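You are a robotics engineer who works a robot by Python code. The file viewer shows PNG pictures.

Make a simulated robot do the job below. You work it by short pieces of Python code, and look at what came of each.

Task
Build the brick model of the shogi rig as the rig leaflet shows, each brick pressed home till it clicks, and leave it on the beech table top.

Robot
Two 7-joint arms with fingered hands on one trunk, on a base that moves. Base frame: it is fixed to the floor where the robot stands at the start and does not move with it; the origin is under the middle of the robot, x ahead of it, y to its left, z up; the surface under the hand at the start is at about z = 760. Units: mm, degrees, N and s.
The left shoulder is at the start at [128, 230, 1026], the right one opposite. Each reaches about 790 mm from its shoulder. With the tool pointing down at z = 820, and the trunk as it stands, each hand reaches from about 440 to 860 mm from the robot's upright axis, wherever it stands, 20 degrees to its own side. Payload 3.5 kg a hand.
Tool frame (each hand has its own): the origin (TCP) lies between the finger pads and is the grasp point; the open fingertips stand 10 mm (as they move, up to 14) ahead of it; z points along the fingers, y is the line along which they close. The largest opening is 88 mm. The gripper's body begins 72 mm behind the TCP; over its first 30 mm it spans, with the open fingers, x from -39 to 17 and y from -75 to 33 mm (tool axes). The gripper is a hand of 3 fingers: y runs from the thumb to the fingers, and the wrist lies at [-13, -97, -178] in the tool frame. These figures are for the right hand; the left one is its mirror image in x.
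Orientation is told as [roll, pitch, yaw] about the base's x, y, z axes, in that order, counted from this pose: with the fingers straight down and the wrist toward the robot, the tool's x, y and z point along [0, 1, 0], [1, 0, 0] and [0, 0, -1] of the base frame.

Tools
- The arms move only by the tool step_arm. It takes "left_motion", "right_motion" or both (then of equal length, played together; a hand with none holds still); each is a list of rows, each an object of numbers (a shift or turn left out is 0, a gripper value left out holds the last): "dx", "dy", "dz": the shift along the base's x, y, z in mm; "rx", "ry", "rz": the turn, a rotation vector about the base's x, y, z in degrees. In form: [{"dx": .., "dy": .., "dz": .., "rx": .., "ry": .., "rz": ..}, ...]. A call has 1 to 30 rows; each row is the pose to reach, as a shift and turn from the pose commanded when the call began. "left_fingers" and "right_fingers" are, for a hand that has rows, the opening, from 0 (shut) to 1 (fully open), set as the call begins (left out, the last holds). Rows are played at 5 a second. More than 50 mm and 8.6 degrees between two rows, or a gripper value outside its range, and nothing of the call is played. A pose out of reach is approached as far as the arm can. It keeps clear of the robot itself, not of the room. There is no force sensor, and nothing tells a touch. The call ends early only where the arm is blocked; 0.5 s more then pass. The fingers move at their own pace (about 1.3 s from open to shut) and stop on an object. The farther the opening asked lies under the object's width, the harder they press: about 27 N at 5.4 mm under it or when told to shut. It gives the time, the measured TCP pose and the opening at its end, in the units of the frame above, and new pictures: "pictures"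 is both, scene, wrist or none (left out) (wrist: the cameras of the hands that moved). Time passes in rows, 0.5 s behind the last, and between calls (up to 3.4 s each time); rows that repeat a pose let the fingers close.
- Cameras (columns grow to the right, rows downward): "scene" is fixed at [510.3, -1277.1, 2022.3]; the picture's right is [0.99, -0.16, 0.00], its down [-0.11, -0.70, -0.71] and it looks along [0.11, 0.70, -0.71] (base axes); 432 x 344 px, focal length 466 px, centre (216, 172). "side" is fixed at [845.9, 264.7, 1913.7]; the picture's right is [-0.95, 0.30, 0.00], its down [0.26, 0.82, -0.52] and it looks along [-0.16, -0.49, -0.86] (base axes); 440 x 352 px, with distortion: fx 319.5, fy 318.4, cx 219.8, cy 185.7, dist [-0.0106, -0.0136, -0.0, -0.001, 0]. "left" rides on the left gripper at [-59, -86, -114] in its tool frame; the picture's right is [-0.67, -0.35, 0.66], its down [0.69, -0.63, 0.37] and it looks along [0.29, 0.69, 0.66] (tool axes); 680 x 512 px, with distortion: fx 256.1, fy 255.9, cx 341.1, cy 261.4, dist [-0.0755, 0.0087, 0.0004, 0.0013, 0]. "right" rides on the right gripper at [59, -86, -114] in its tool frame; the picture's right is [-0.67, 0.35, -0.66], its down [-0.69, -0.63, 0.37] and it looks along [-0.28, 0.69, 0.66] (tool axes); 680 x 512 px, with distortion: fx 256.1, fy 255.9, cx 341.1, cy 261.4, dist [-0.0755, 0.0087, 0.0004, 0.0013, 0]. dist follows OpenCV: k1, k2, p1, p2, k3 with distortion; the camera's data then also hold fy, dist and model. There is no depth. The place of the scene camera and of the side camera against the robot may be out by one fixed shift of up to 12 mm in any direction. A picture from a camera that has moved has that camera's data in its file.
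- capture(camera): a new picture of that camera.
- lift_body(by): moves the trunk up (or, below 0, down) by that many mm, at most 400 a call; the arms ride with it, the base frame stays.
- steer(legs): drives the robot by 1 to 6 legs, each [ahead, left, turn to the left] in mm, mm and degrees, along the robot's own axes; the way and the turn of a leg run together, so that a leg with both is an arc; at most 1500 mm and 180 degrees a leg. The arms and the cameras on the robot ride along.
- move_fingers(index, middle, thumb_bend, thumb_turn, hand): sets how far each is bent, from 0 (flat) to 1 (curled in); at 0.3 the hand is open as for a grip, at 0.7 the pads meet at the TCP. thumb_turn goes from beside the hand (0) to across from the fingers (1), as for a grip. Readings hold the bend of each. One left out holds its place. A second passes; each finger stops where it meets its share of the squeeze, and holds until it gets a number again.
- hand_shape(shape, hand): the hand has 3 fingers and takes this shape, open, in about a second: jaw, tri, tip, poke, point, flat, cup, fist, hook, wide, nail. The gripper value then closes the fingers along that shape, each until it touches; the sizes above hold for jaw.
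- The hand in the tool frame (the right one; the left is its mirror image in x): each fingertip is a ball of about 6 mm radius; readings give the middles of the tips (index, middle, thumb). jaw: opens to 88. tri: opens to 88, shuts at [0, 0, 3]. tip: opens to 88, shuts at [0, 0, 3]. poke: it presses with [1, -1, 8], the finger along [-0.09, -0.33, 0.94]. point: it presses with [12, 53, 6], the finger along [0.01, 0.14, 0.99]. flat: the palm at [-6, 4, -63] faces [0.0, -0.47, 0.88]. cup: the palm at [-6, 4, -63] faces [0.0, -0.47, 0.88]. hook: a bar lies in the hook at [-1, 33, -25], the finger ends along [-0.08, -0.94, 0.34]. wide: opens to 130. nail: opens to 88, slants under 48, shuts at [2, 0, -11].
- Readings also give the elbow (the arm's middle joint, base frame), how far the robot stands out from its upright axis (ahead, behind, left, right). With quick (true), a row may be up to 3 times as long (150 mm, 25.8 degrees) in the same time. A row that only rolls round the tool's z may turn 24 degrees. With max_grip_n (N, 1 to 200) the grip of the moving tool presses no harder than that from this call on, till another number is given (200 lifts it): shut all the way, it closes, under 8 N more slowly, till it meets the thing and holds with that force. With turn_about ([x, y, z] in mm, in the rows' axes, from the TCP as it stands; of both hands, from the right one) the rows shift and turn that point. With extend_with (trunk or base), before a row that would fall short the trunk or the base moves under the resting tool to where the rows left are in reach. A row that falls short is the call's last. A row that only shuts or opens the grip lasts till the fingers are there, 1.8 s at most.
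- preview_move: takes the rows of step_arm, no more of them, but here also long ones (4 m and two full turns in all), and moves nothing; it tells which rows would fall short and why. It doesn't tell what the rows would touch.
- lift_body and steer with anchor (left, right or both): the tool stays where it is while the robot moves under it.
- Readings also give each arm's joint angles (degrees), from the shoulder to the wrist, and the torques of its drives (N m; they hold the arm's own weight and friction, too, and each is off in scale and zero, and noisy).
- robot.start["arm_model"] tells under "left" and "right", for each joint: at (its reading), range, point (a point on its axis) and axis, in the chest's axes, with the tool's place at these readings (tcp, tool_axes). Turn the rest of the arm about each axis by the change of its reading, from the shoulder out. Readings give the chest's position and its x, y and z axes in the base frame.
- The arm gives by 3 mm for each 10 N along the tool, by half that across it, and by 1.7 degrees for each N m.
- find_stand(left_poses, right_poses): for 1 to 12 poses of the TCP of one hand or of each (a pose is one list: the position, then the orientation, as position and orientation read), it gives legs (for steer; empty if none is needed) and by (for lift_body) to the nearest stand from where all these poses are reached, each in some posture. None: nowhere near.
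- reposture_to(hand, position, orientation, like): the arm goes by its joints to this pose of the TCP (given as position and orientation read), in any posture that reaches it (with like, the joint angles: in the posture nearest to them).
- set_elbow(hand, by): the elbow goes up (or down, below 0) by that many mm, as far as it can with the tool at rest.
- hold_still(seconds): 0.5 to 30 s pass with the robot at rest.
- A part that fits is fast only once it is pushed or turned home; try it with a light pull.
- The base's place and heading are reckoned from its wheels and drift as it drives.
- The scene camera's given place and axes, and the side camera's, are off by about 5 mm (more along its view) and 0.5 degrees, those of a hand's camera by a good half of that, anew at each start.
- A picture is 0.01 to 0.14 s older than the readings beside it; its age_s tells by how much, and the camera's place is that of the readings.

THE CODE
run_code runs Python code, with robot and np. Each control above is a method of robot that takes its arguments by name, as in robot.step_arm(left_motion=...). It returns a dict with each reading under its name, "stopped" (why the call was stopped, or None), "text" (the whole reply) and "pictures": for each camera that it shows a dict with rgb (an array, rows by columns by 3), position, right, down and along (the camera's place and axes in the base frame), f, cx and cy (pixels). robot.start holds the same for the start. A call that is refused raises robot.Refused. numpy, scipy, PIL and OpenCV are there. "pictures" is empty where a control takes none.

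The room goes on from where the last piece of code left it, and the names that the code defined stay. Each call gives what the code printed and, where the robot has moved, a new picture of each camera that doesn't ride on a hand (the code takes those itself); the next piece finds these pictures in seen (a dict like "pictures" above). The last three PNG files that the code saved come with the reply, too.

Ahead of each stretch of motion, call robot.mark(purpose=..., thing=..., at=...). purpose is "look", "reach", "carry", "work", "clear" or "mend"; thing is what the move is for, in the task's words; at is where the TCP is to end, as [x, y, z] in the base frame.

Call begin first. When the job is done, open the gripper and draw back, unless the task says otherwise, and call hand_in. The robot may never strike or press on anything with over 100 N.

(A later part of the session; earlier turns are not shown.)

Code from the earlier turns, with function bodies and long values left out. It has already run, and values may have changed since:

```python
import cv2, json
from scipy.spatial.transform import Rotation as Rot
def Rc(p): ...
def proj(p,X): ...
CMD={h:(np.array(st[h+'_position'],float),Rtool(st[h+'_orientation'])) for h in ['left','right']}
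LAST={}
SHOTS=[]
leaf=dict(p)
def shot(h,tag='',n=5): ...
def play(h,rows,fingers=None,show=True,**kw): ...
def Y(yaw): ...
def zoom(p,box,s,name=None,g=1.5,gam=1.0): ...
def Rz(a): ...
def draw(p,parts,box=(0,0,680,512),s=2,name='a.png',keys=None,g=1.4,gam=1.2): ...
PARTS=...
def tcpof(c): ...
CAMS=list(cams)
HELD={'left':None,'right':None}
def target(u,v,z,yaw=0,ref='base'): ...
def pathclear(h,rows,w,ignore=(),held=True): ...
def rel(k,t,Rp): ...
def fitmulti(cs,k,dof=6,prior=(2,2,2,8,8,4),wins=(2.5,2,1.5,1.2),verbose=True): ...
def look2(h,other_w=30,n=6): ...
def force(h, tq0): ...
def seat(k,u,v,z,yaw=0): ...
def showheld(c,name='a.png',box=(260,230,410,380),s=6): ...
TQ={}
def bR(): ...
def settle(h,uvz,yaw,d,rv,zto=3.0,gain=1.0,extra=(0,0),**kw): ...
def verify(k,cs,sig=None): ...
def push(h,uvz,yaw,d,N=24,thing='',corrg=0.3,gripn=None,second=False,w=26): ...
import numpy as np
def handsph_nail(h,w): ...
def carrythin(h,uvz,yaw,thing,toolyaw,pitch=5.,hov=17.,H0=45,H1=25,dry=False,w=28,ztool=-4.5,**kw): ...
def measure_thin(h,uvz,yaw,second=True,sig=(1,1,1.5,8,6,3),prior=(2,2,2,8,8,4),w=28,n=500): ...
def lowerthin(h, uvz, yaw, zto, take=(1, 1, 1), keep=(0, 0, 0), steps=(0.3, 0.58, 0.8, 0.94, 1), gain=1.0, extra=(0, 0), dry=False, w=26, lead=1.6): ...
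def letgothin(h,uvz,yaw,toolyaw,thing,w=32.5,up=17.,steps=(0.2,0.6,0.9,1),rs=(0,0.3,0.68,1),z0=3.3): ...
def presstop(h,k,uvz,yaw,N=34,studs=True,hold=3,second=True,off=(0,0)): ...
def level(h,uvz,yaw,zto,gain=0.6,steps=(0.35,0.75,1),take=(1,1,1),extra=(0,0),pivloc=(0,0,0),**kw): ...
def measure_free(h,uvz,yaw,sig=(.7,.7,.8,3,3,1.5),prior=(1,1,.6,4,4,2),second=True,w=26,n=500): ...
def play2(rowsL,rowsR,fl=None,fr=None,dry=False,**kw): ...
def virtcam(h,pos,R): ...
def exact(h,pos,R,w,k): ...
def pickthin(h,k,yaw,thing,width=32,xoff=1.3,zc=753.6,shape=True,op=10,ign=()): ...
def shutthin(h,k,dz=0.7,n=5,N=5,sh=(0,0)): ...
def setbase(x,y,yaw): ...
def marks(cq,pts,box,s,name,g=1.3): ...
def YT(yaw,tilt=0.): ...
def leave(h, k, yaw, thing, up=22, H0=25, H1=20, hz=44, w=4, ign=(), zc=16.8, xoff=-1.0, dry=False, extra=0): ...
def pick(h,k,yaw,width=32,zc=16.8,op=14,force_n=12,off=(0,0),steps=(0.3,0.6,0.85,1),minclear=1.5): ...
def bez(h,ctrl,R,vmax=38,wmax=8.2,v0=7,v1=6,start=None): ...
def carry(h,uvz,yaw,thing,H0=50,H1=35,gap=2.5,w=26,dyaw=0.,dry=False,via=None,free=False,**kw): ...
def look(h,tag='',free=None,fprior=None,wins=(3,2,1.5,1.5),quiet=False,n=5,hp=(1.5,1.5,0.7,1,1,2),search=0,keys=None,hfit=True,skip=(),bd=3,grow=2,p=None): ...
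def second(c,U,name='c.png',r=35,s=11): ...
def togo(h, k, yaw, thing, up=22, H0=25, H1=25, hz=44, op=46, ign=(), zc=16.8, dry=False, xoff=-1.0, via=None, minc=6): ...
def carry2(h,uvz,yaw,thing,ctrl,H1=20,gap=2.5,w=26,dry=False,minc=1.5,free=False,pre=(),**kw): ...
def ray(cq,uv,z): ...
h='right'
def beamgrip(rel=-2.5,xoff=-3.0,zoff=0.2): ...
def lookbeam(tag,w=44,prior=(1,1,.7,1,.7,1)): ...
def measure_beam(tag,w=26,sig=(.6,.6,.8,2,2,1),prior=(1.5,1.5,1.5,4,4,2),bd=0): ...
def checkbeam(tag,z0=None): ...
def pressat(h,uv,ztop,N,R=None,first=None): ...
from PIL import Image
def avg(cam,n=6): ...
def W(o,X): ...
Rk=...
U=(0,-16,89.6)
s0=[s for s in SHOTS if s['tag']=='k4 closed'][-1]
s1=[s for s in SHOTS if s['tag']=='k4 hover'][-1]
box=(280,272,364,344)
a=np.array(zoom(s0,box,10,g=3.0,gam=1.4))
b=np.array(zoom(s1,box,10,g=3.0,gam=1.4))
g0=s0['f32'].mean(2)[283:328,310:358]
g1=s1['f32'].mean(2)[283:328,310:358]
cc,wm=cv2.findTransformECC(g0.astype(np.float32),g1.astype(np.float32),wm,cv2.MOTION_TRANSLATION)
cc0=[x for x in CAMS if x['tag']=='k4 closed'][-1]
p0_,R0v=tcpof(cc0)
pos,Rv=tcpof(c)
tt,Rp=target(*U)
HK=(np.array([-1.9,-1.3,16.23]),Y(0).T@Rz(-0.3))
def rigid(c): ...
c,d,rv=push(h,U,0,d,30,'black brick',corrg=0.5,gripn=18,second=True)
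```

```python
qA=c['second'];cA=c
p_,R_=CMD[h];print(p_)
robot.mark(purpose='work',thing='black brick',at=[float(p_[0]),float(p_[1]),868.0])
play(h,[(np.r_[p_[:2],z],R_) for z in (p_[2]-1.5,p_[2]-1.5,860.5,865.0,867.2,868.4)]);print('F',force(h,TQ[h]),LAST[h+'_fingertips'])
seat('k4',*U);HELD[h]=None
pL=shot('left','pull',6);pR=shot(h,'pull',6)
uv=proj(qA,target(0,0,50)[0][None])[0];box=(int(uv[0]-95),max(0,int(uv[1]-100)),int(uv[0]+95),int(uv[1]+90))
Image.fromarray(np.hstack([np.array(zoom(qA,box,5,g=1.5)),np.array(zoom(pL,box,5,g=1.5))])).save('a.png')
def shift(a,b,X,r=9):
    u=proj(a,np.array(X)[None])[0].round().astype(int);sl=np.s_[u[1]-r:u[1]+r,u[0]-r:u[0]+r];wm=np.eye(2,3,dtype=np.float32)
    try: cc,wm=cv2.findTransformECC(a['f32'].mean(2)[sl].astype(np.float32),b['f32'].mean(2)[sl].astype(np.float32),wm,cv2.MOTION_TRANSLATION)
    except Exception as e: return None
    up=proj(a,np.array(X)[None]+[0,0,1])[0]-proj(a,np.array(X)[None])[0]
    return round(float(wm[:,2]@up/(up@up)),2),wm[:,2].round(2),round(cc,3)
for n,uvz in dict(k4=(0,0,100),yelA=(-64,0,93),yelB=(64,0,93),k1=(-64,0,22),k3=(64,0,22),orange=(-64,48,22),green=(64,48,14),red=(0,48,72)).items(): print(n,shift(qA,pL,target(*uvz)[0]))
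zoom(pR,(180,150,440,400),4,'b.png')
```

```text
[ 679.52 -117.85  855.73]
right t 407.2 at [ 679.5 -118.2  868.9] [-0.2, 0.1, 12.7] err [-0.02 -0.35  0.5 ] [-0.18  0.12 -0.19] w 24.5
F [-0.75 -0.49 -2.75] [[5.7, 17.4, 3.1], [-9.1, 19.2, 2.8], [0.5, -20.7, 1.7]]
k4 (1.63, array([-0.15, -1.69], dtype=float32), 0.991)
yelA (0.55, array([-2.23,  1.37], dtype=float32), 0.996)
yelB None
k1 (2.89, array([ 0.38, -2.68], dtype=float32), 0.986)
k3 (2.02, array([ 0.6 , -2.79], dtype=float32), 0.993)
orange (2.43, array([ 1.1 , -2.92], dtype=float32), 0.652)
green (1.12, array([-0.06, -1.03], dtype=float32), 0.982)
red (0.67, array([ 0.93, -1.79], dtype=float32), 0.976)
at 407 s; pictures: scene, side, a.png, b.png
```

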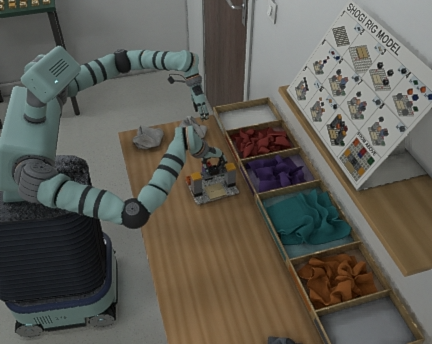

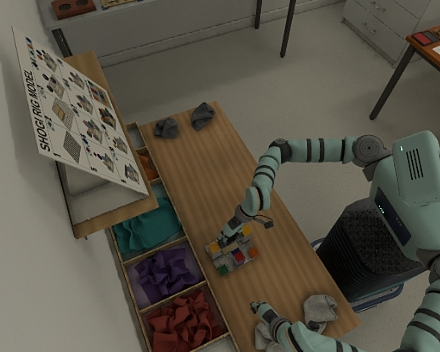

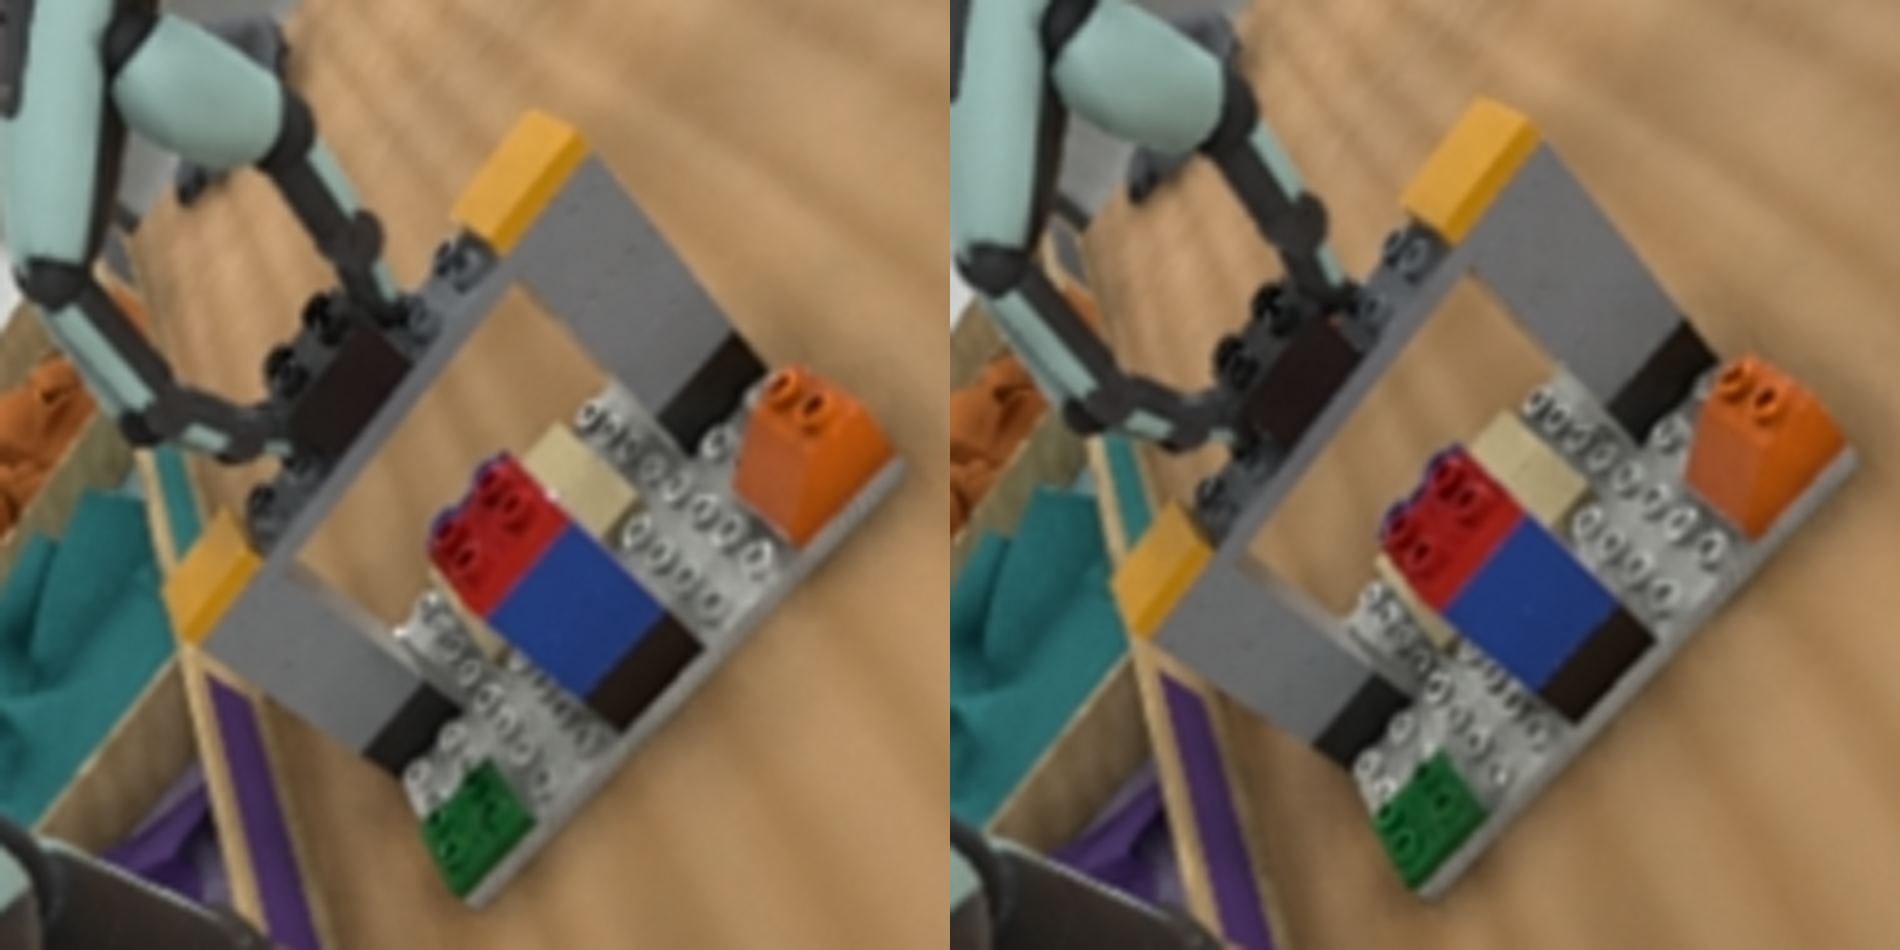

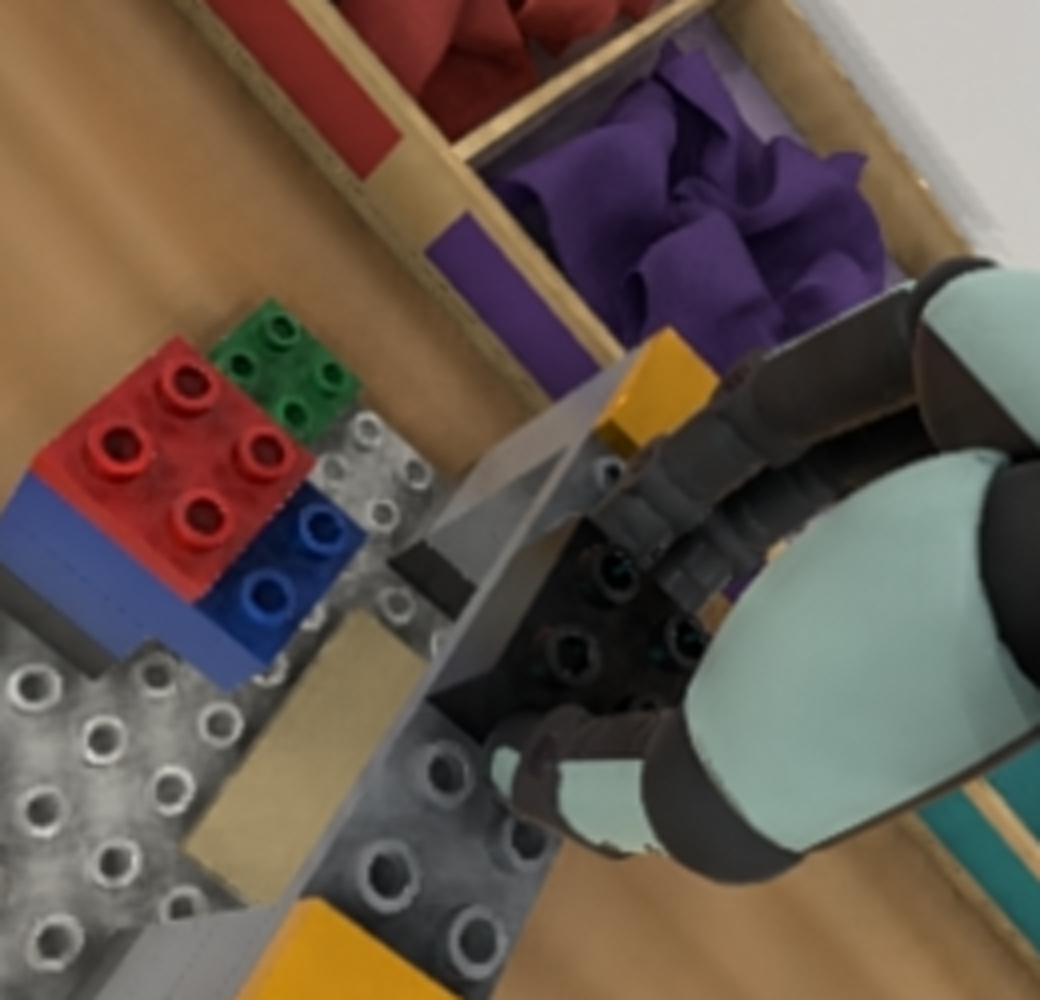

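```python
p_,R_=CMD[h]
robot.mark(purpose='carry',thing='shogi rig model',at=[float(p_[0]),float(p_[1]),865.5])
play(h,[(np.r_[p_[:2],z],R_) for z in (866.6,865.2)]);print('F',force(h,TQ[h]))
p_,R_=CMD[h]
robot.mark(purpose='clear',thing='black brick',at=[float(p_[0]),float(p_[1]),902.0])
play(h,[(p_+[0,0,z],R_) for z in (0,1.5,10,24,37)],fingers=46/88,max_grip_n=200)
c=look(h,'released');q=look2(h,46)
draw(c,PARTS,(150,150,420,420),4,'a.png');draw(q,PARTS,(260,20,460,240),5,'b.png')
pR_,RR=CMD['right'];pL_,RL=CMD['left']
rowsR=bez('right',[pR_+[0,0,22],[600,-200,935],[540,-265,915]],Y(22),v0=12)
rowsL=bez('left',[pL_+[-10,15,12],pL_+[-35,45,25]],RL)
print(pathclear('right',rowsR,88));play2(rowsL,rowsR,1,1,dry=True)
```

```text
right t 407.8 at [ 678.6 -118.5  865.2] [-0.1, 0.0, 12.7] err [-0.92 -0.65  0.  ] [-0.06  0.05 -0.19] w 24.5
F [-0.29 -1.6   1.55]
right t 410.2 at [ 678.7 -118.9  902.2] [-0.1, 0.1, 12.7] err [-0.82 -1.05  0.  ] [-0.09  0.15 -0.19] w 45.3
vision tcp [ 679.67 -118.67  902.45] [-0.01  0.02 12.74] -read [0.97 0.23 0.25] [ 0.11 -0.06  0.04] -cmd [ 0.15 -0.81  0.25] sd [0.48 0.51 0.15 0.06 0.05 0.13]
 base [ 674.79 -104.08  761.  ] [ 0.   0.  12.5] moved [-0.21  0.01  0.  ] (116, 0.23)
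[(39.1, 'k4'), (37.3, 'k4'), (40.7, 'k4'), (49.7, 'k4'), (71.1, 'k4'), (81.5, 'yelA'), (90.5, 'yelA'), (97.8, 'yelA'), (100.9, 'yelA')]
hands apart [209, 236, 275, 312, 341, 365, 382, 393, 397]
every row is in reach
left fingertips at the last pose, as now bent (base frame): [[640.0, 177.0, 913.0], [653.0, 181.0, 914.0], [626.0, 236.0, 913.0]]
right fingertips at the last pose, as now bent (base frame): [[564.0, -250.0, 912.0], [570.0, -262.0, 912.0], [512.0, -277.0, 912.0]] 9
at 410 s; pictures: scene, side, a.png, b.png
```

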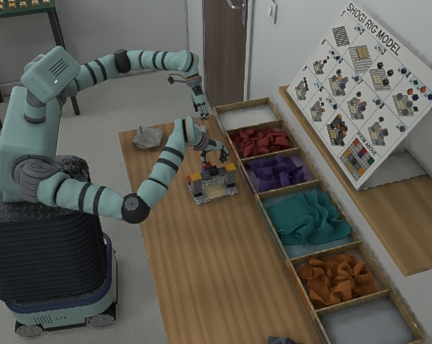

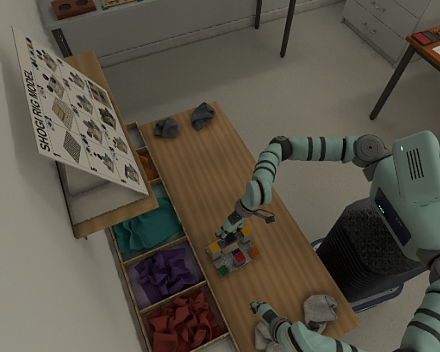

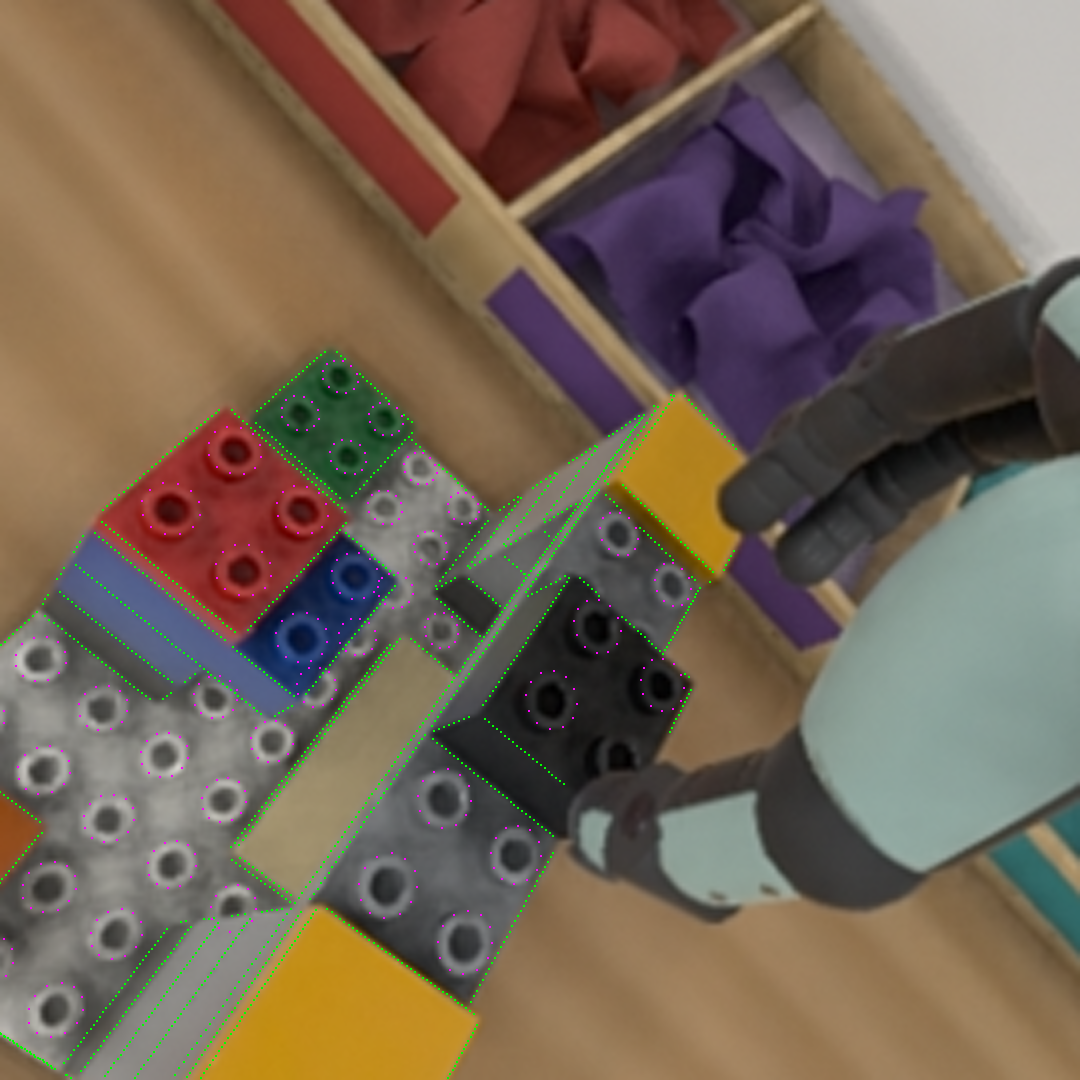

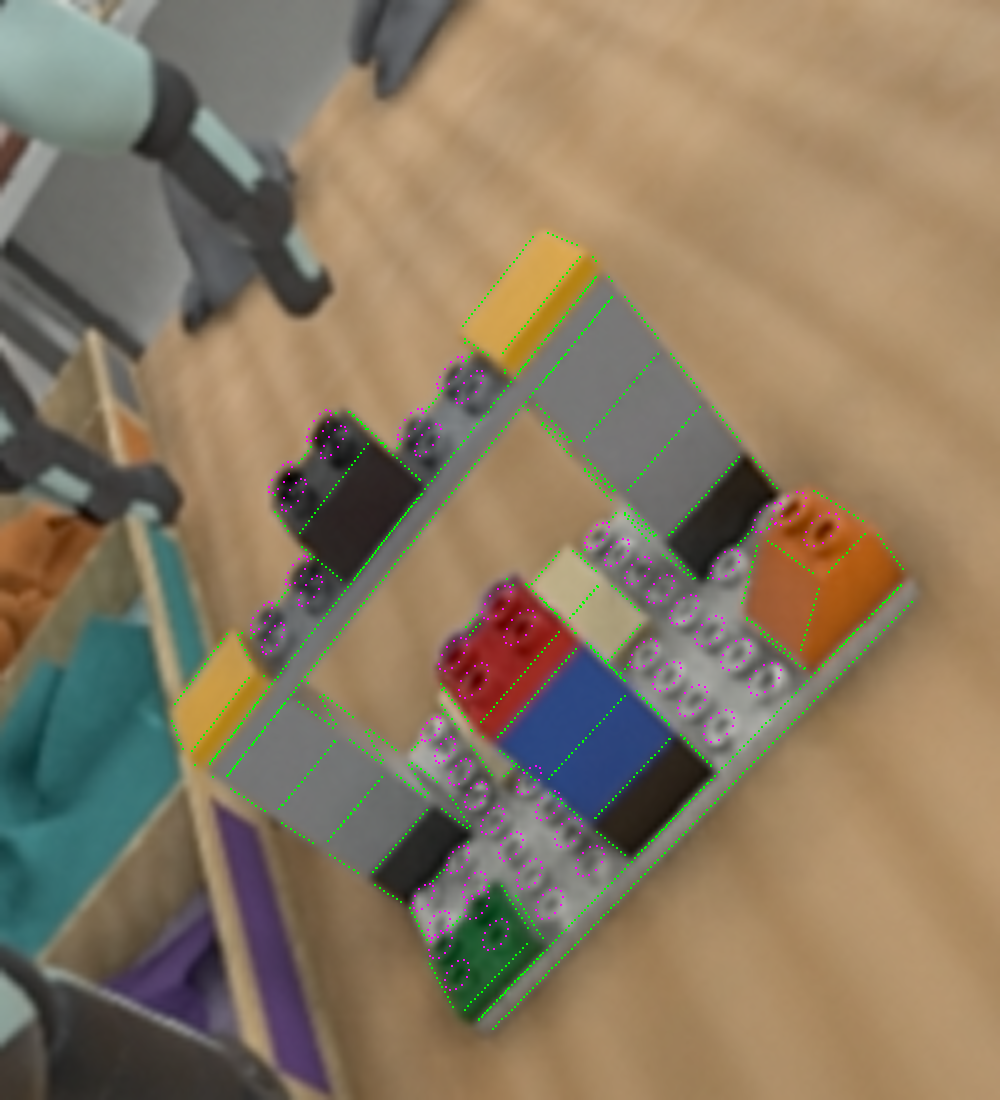

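```python
cA,qA=c,q
robot.mark(purpose='clear',thing='shogi rig model',at=[540.,-265.,915.])
play2(rowsL,rowsR,1,1)
c=look(h,'final');q=look2(h,88)
for k in ['tanA','tanB','k1','k2','k3','green','orange','blue2','blue3','red','g1','g2','g3','g4','g5','g6','beam','yelA','yelB','k4']:
    import io,contextlib
    b=io.StringIO()
    with contextlib.redirect_stdout(b): verify(k,[cA,qA,c,q])
    print(b.getvalue().strip().split('\n')[-1])
uv=proj(c,target(0,0,50)[0][None])[0];zoom(c,(int(uv[0]-85),max(0,int(uv[1]-85)),int(uv[0]+85),int(uv[1]+85)),6,'a.png',g=1.4)
uv=proj(q,target(0,0,50)[0][None])[0];zoom(q,(int(uv[0]-80),max(0,int(uv[1]-80)),int(uv[0]+80),int(uv[1]+80)),6,'b.png',g=1.4)
Image.fromarray(np.hstack([np.array(zoom(leaf,(488,148,668,232),6,g=1.2))])).save('c.png')
```

```text
hands apart [209, 236, 275, 312, 341, 365, 382, 393, 397]
every row is in reach
left fingertips at the last pose, as now bent (base frame): [[640.0, 177.0, 913.0], [653.0, 181.0, 914.0], [626.0, 236.0, 913.0]]
right fingertips at the last pose, as now bent (base frame): [[564.0, -250.0, 912.0], [570.0, -262.0, 912.0], [512.0, -277.0, 912.0]] 9
left t 412.5 at [635.9 205.6 917.8] [4.0, 0.0, -71.9] err [0.9 0.6 2.8] [-0.  -0.   0.1] w 82.0
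right t 412.5 at [ 539.6 -264.2  916.4] [0.1, 0.2, 22.1] err [-0.4  0.8  1.4] [0.02 0.22 0.1 ] w 82.6
vision tcp [ 539.63 -264.44  916.08] [ 0.06  0.2  22.1 ] -read [ 0.03 -0.24 -0.32] [-0.04 -0.01  0.  ] -cmd [-0.37  0.56  1.08] sd [0.57 0.64 0.38 0.08 0.07 0.12]
 base [ 674.79 -104.04  761.  ] [ 0.    0.   12.41] moved [-0.    0.04  0.  ] (173, 0.28)
seat of tanA [-0.   -0.01 -0.54] [0.57 0.42 0.  ]
seat of tanB [-0.  -0.  -0.3] [-0.24  0.36  0.  ]
seat of k1 [-0.    0.   -0.04] [ 0.12 -0.18  0.  ]
seat of k2 [-0.   -0.   -0.13] [ 0.41  0.27 -0.  ]
seat of k3 [-0.   -0.    0.05] [ 0.04  0.24 -0.  ]
seat of green [-0.    0.01 -0.02] [-0.71 -0.72  0.  ]
seat of orange [-0.01 -0.01 -0.18] [ 0.58 -0.02 -0.01]
seat of blue2 [0.01 0.   0.18] [-0.07  0.22 -0.  ]
seat of blue3 [-0. -0. -0.] [ 0.2  -0.19  0.  ]
seat of red [ 0.   -0.02 -0.08] [0.56 1.06 0.  ]
seat of g1 [-0.   -0.01  0.19] [ 0.11 -0.25 -0.  ]
seat of g2 [0.   0.   0.23] [-0.37  0.3   0.  ]
seat of g3 [-0.01 -0.   -0.18] [ 0.11 -0.3   0.  ]
seat of g4 [ 0.    0.   -0.08] [-0.32  0.25  0.  ]
seat of g5 [-0.   0.  -0.7] [-0.47  0.19 -0.  ]
seat of g6 [ 0.    0.   -0.53] [ 0.08  0.27 -0.  ]
seat of beam [-0.01 -0.   -0.07] [0.21 0.07 0.01]
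seat of yelA [-0.01 -0.02 -0.09] [-0.14  0.   -0.  ]
seat of yelB [ 0.01  0.   -0.05] [-0.27  0.37 -0.  ]
seat of k4 [ 0.01 -0.01  0.07] [-0.3  -0.07 -0.01]
at 415 s; pictures: scene, side, a.png, b.png, c.png
```

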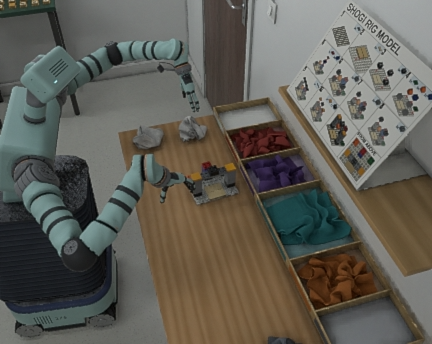

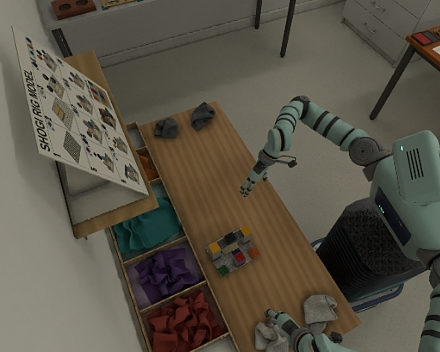

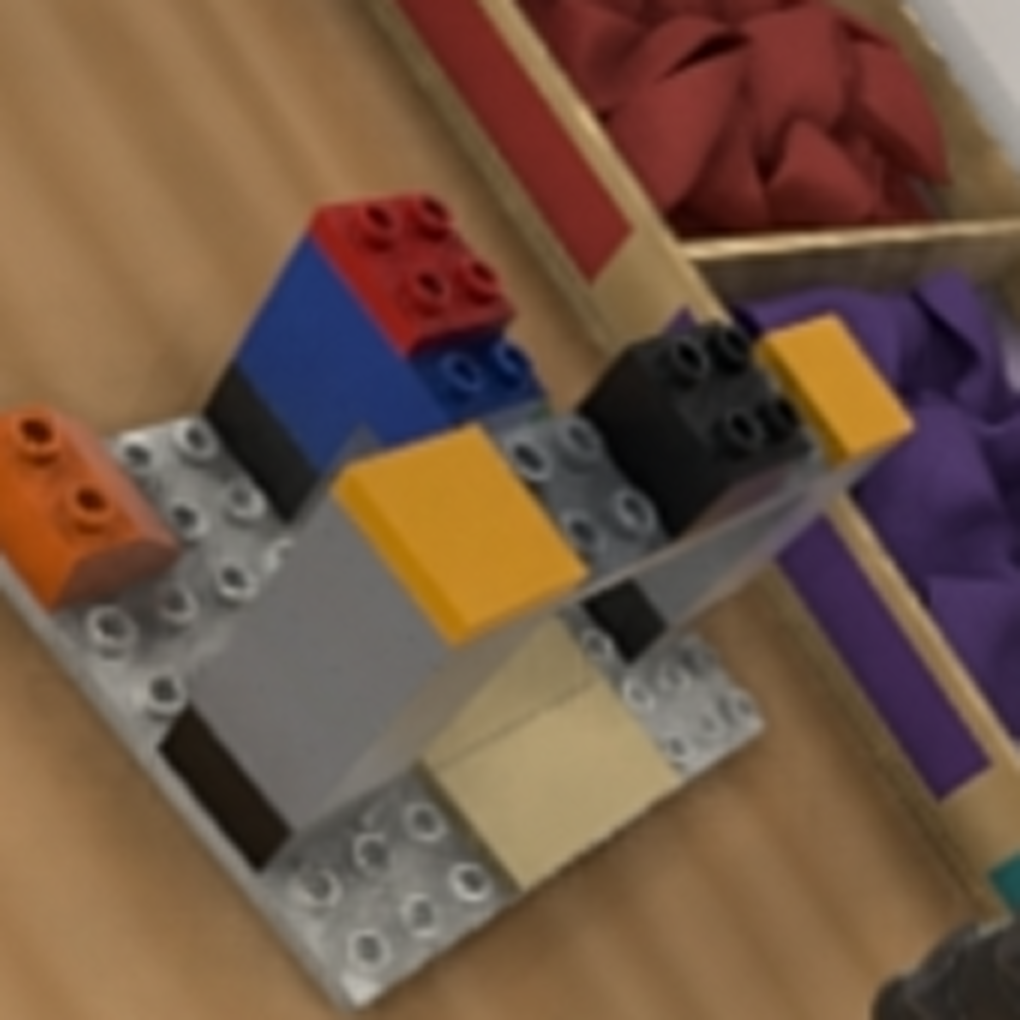

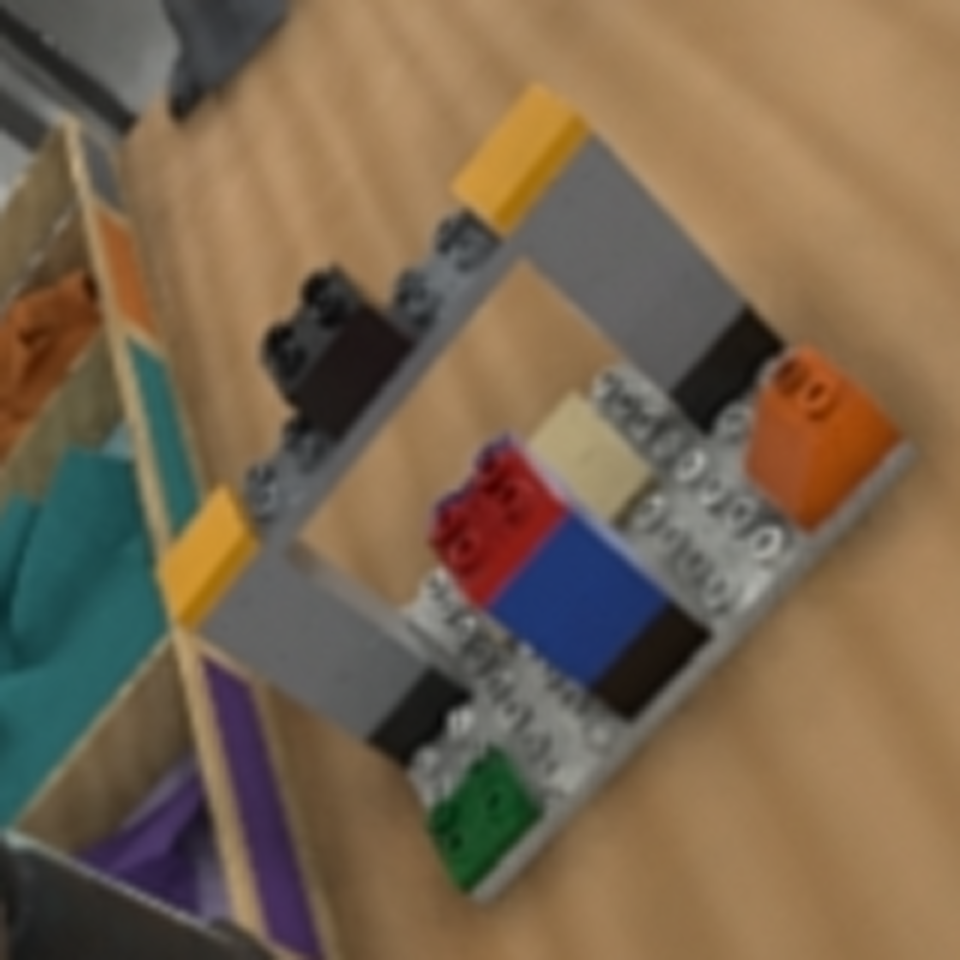

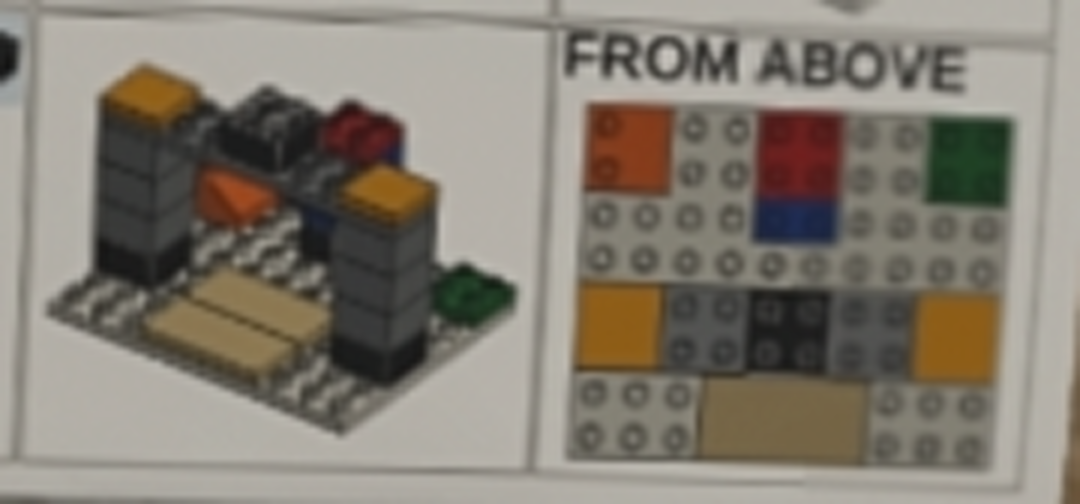

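```python
from scipy.ndimage import map_coordinates
def seam(cam,us):
    vs=np.linspace(-38,-26,49);prof=[]
    for u in us:
        X=np.array([target(u,v,12.8)[0] for v in vs]);uv=proj(cam,X);prof.append(map_coordinates(cam['f32'].mean(2),[uv[:,1],uv[:,0]],order=3))
    pr=np.mean(prof,0);bg=np.polyval(np.polyfit(np.r_[vs[:10],vs[-10:]],np.r_[pr[:10],pr[-10:]],1),vs)
    return round(float(((bg-pr)/bg).sum()*0.25),3),round(float(vs[np.argmin(pr-bg)]),2)
print('from the front (dark width mm, at v)',seam(c,np.linspace(-26,26,40)))
print('from behind',seam(qA,np.linspace(-30,-22,12)),seam(q,np.linspace(-30,-22,12)))
uv=proj(c,target(0,-35,12)[0][None])[0];draw(c,PARTS,(int(uv[0]-35),int(uv[1]-35),int(uv[0]+35),int(uv[1]+35)),12,'a.png')
a=np.array(Image.fromarray(robot.start['pictures']['scene']['rgb']).resize((864,688),Image.LANCZOS));b=np.array(Image.fromarray(avg('scene',4)).resize((864,688),Image.LANCZOS))
Image.fromarray(np.hstack([a,b])).save('b.png')
```

```text
from the front (dark width mm, at v) (0.148, -31.75)
from behind (0.008, -31.25) (0.066, -31.25)
at 418 s; pictures: a.png, b.png
```

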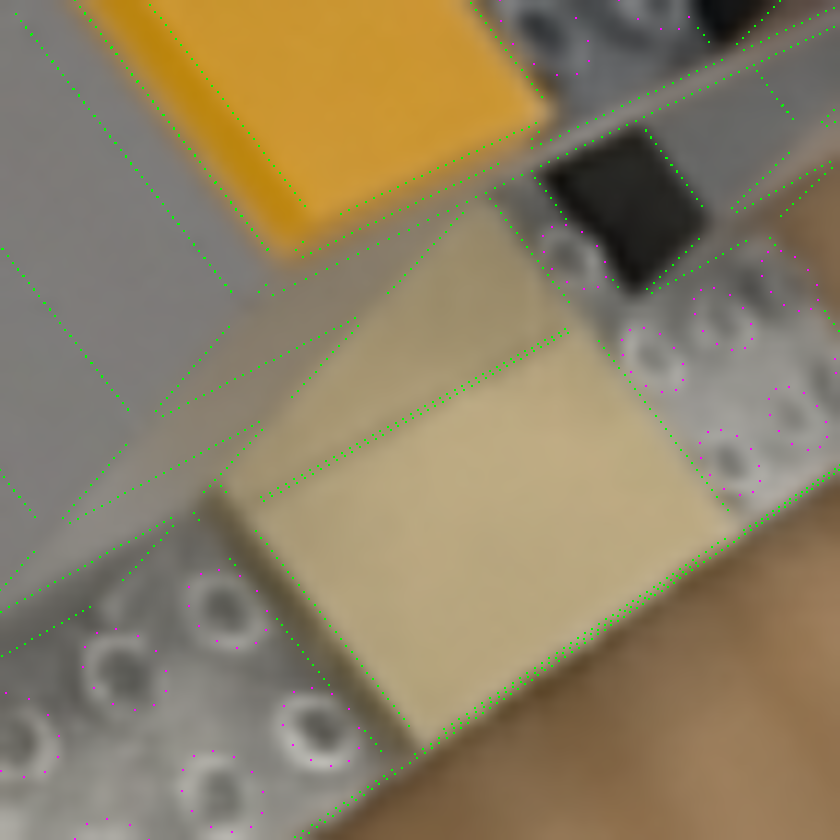

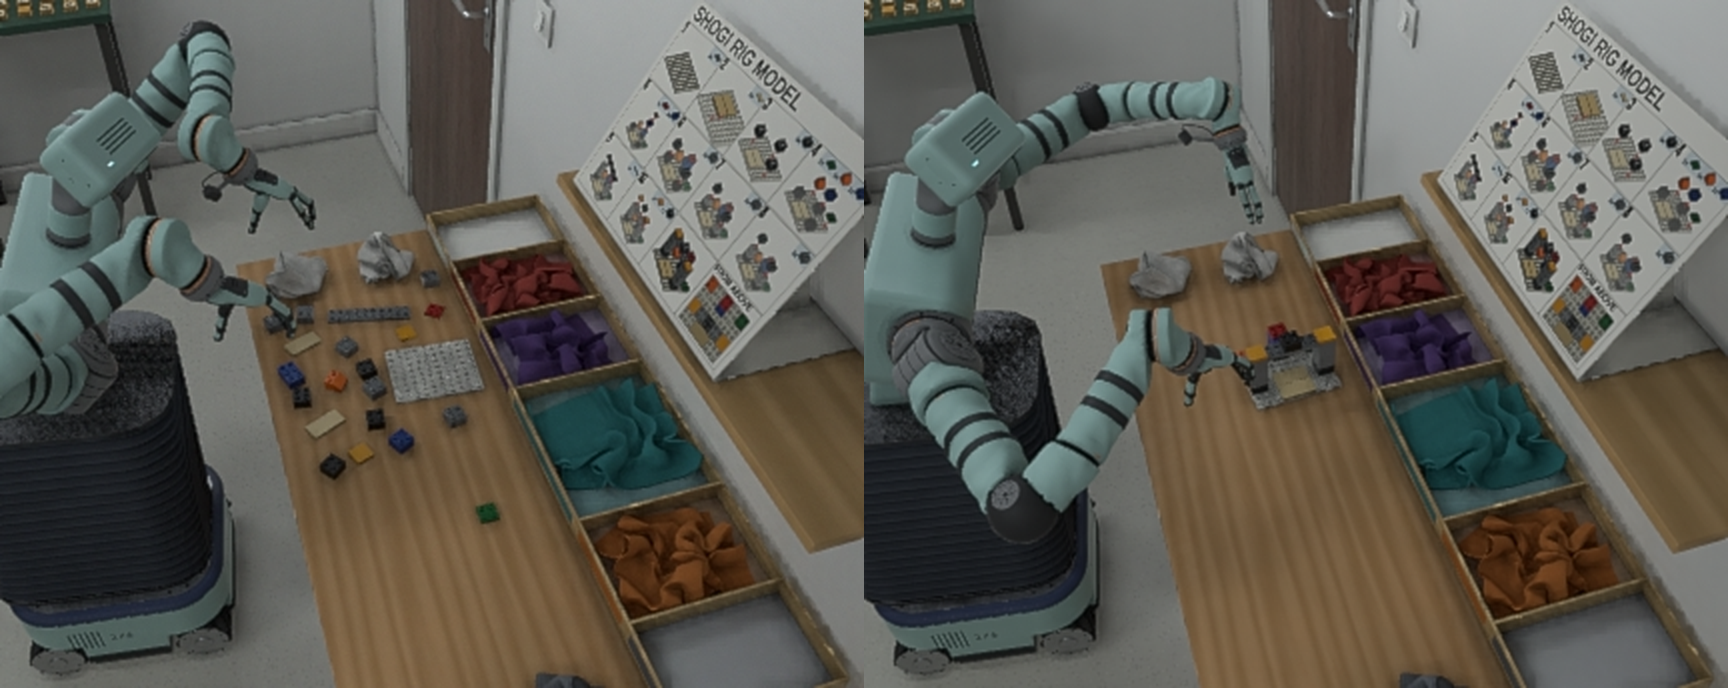

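Request:
hand_in()

```text
Handed in.
```

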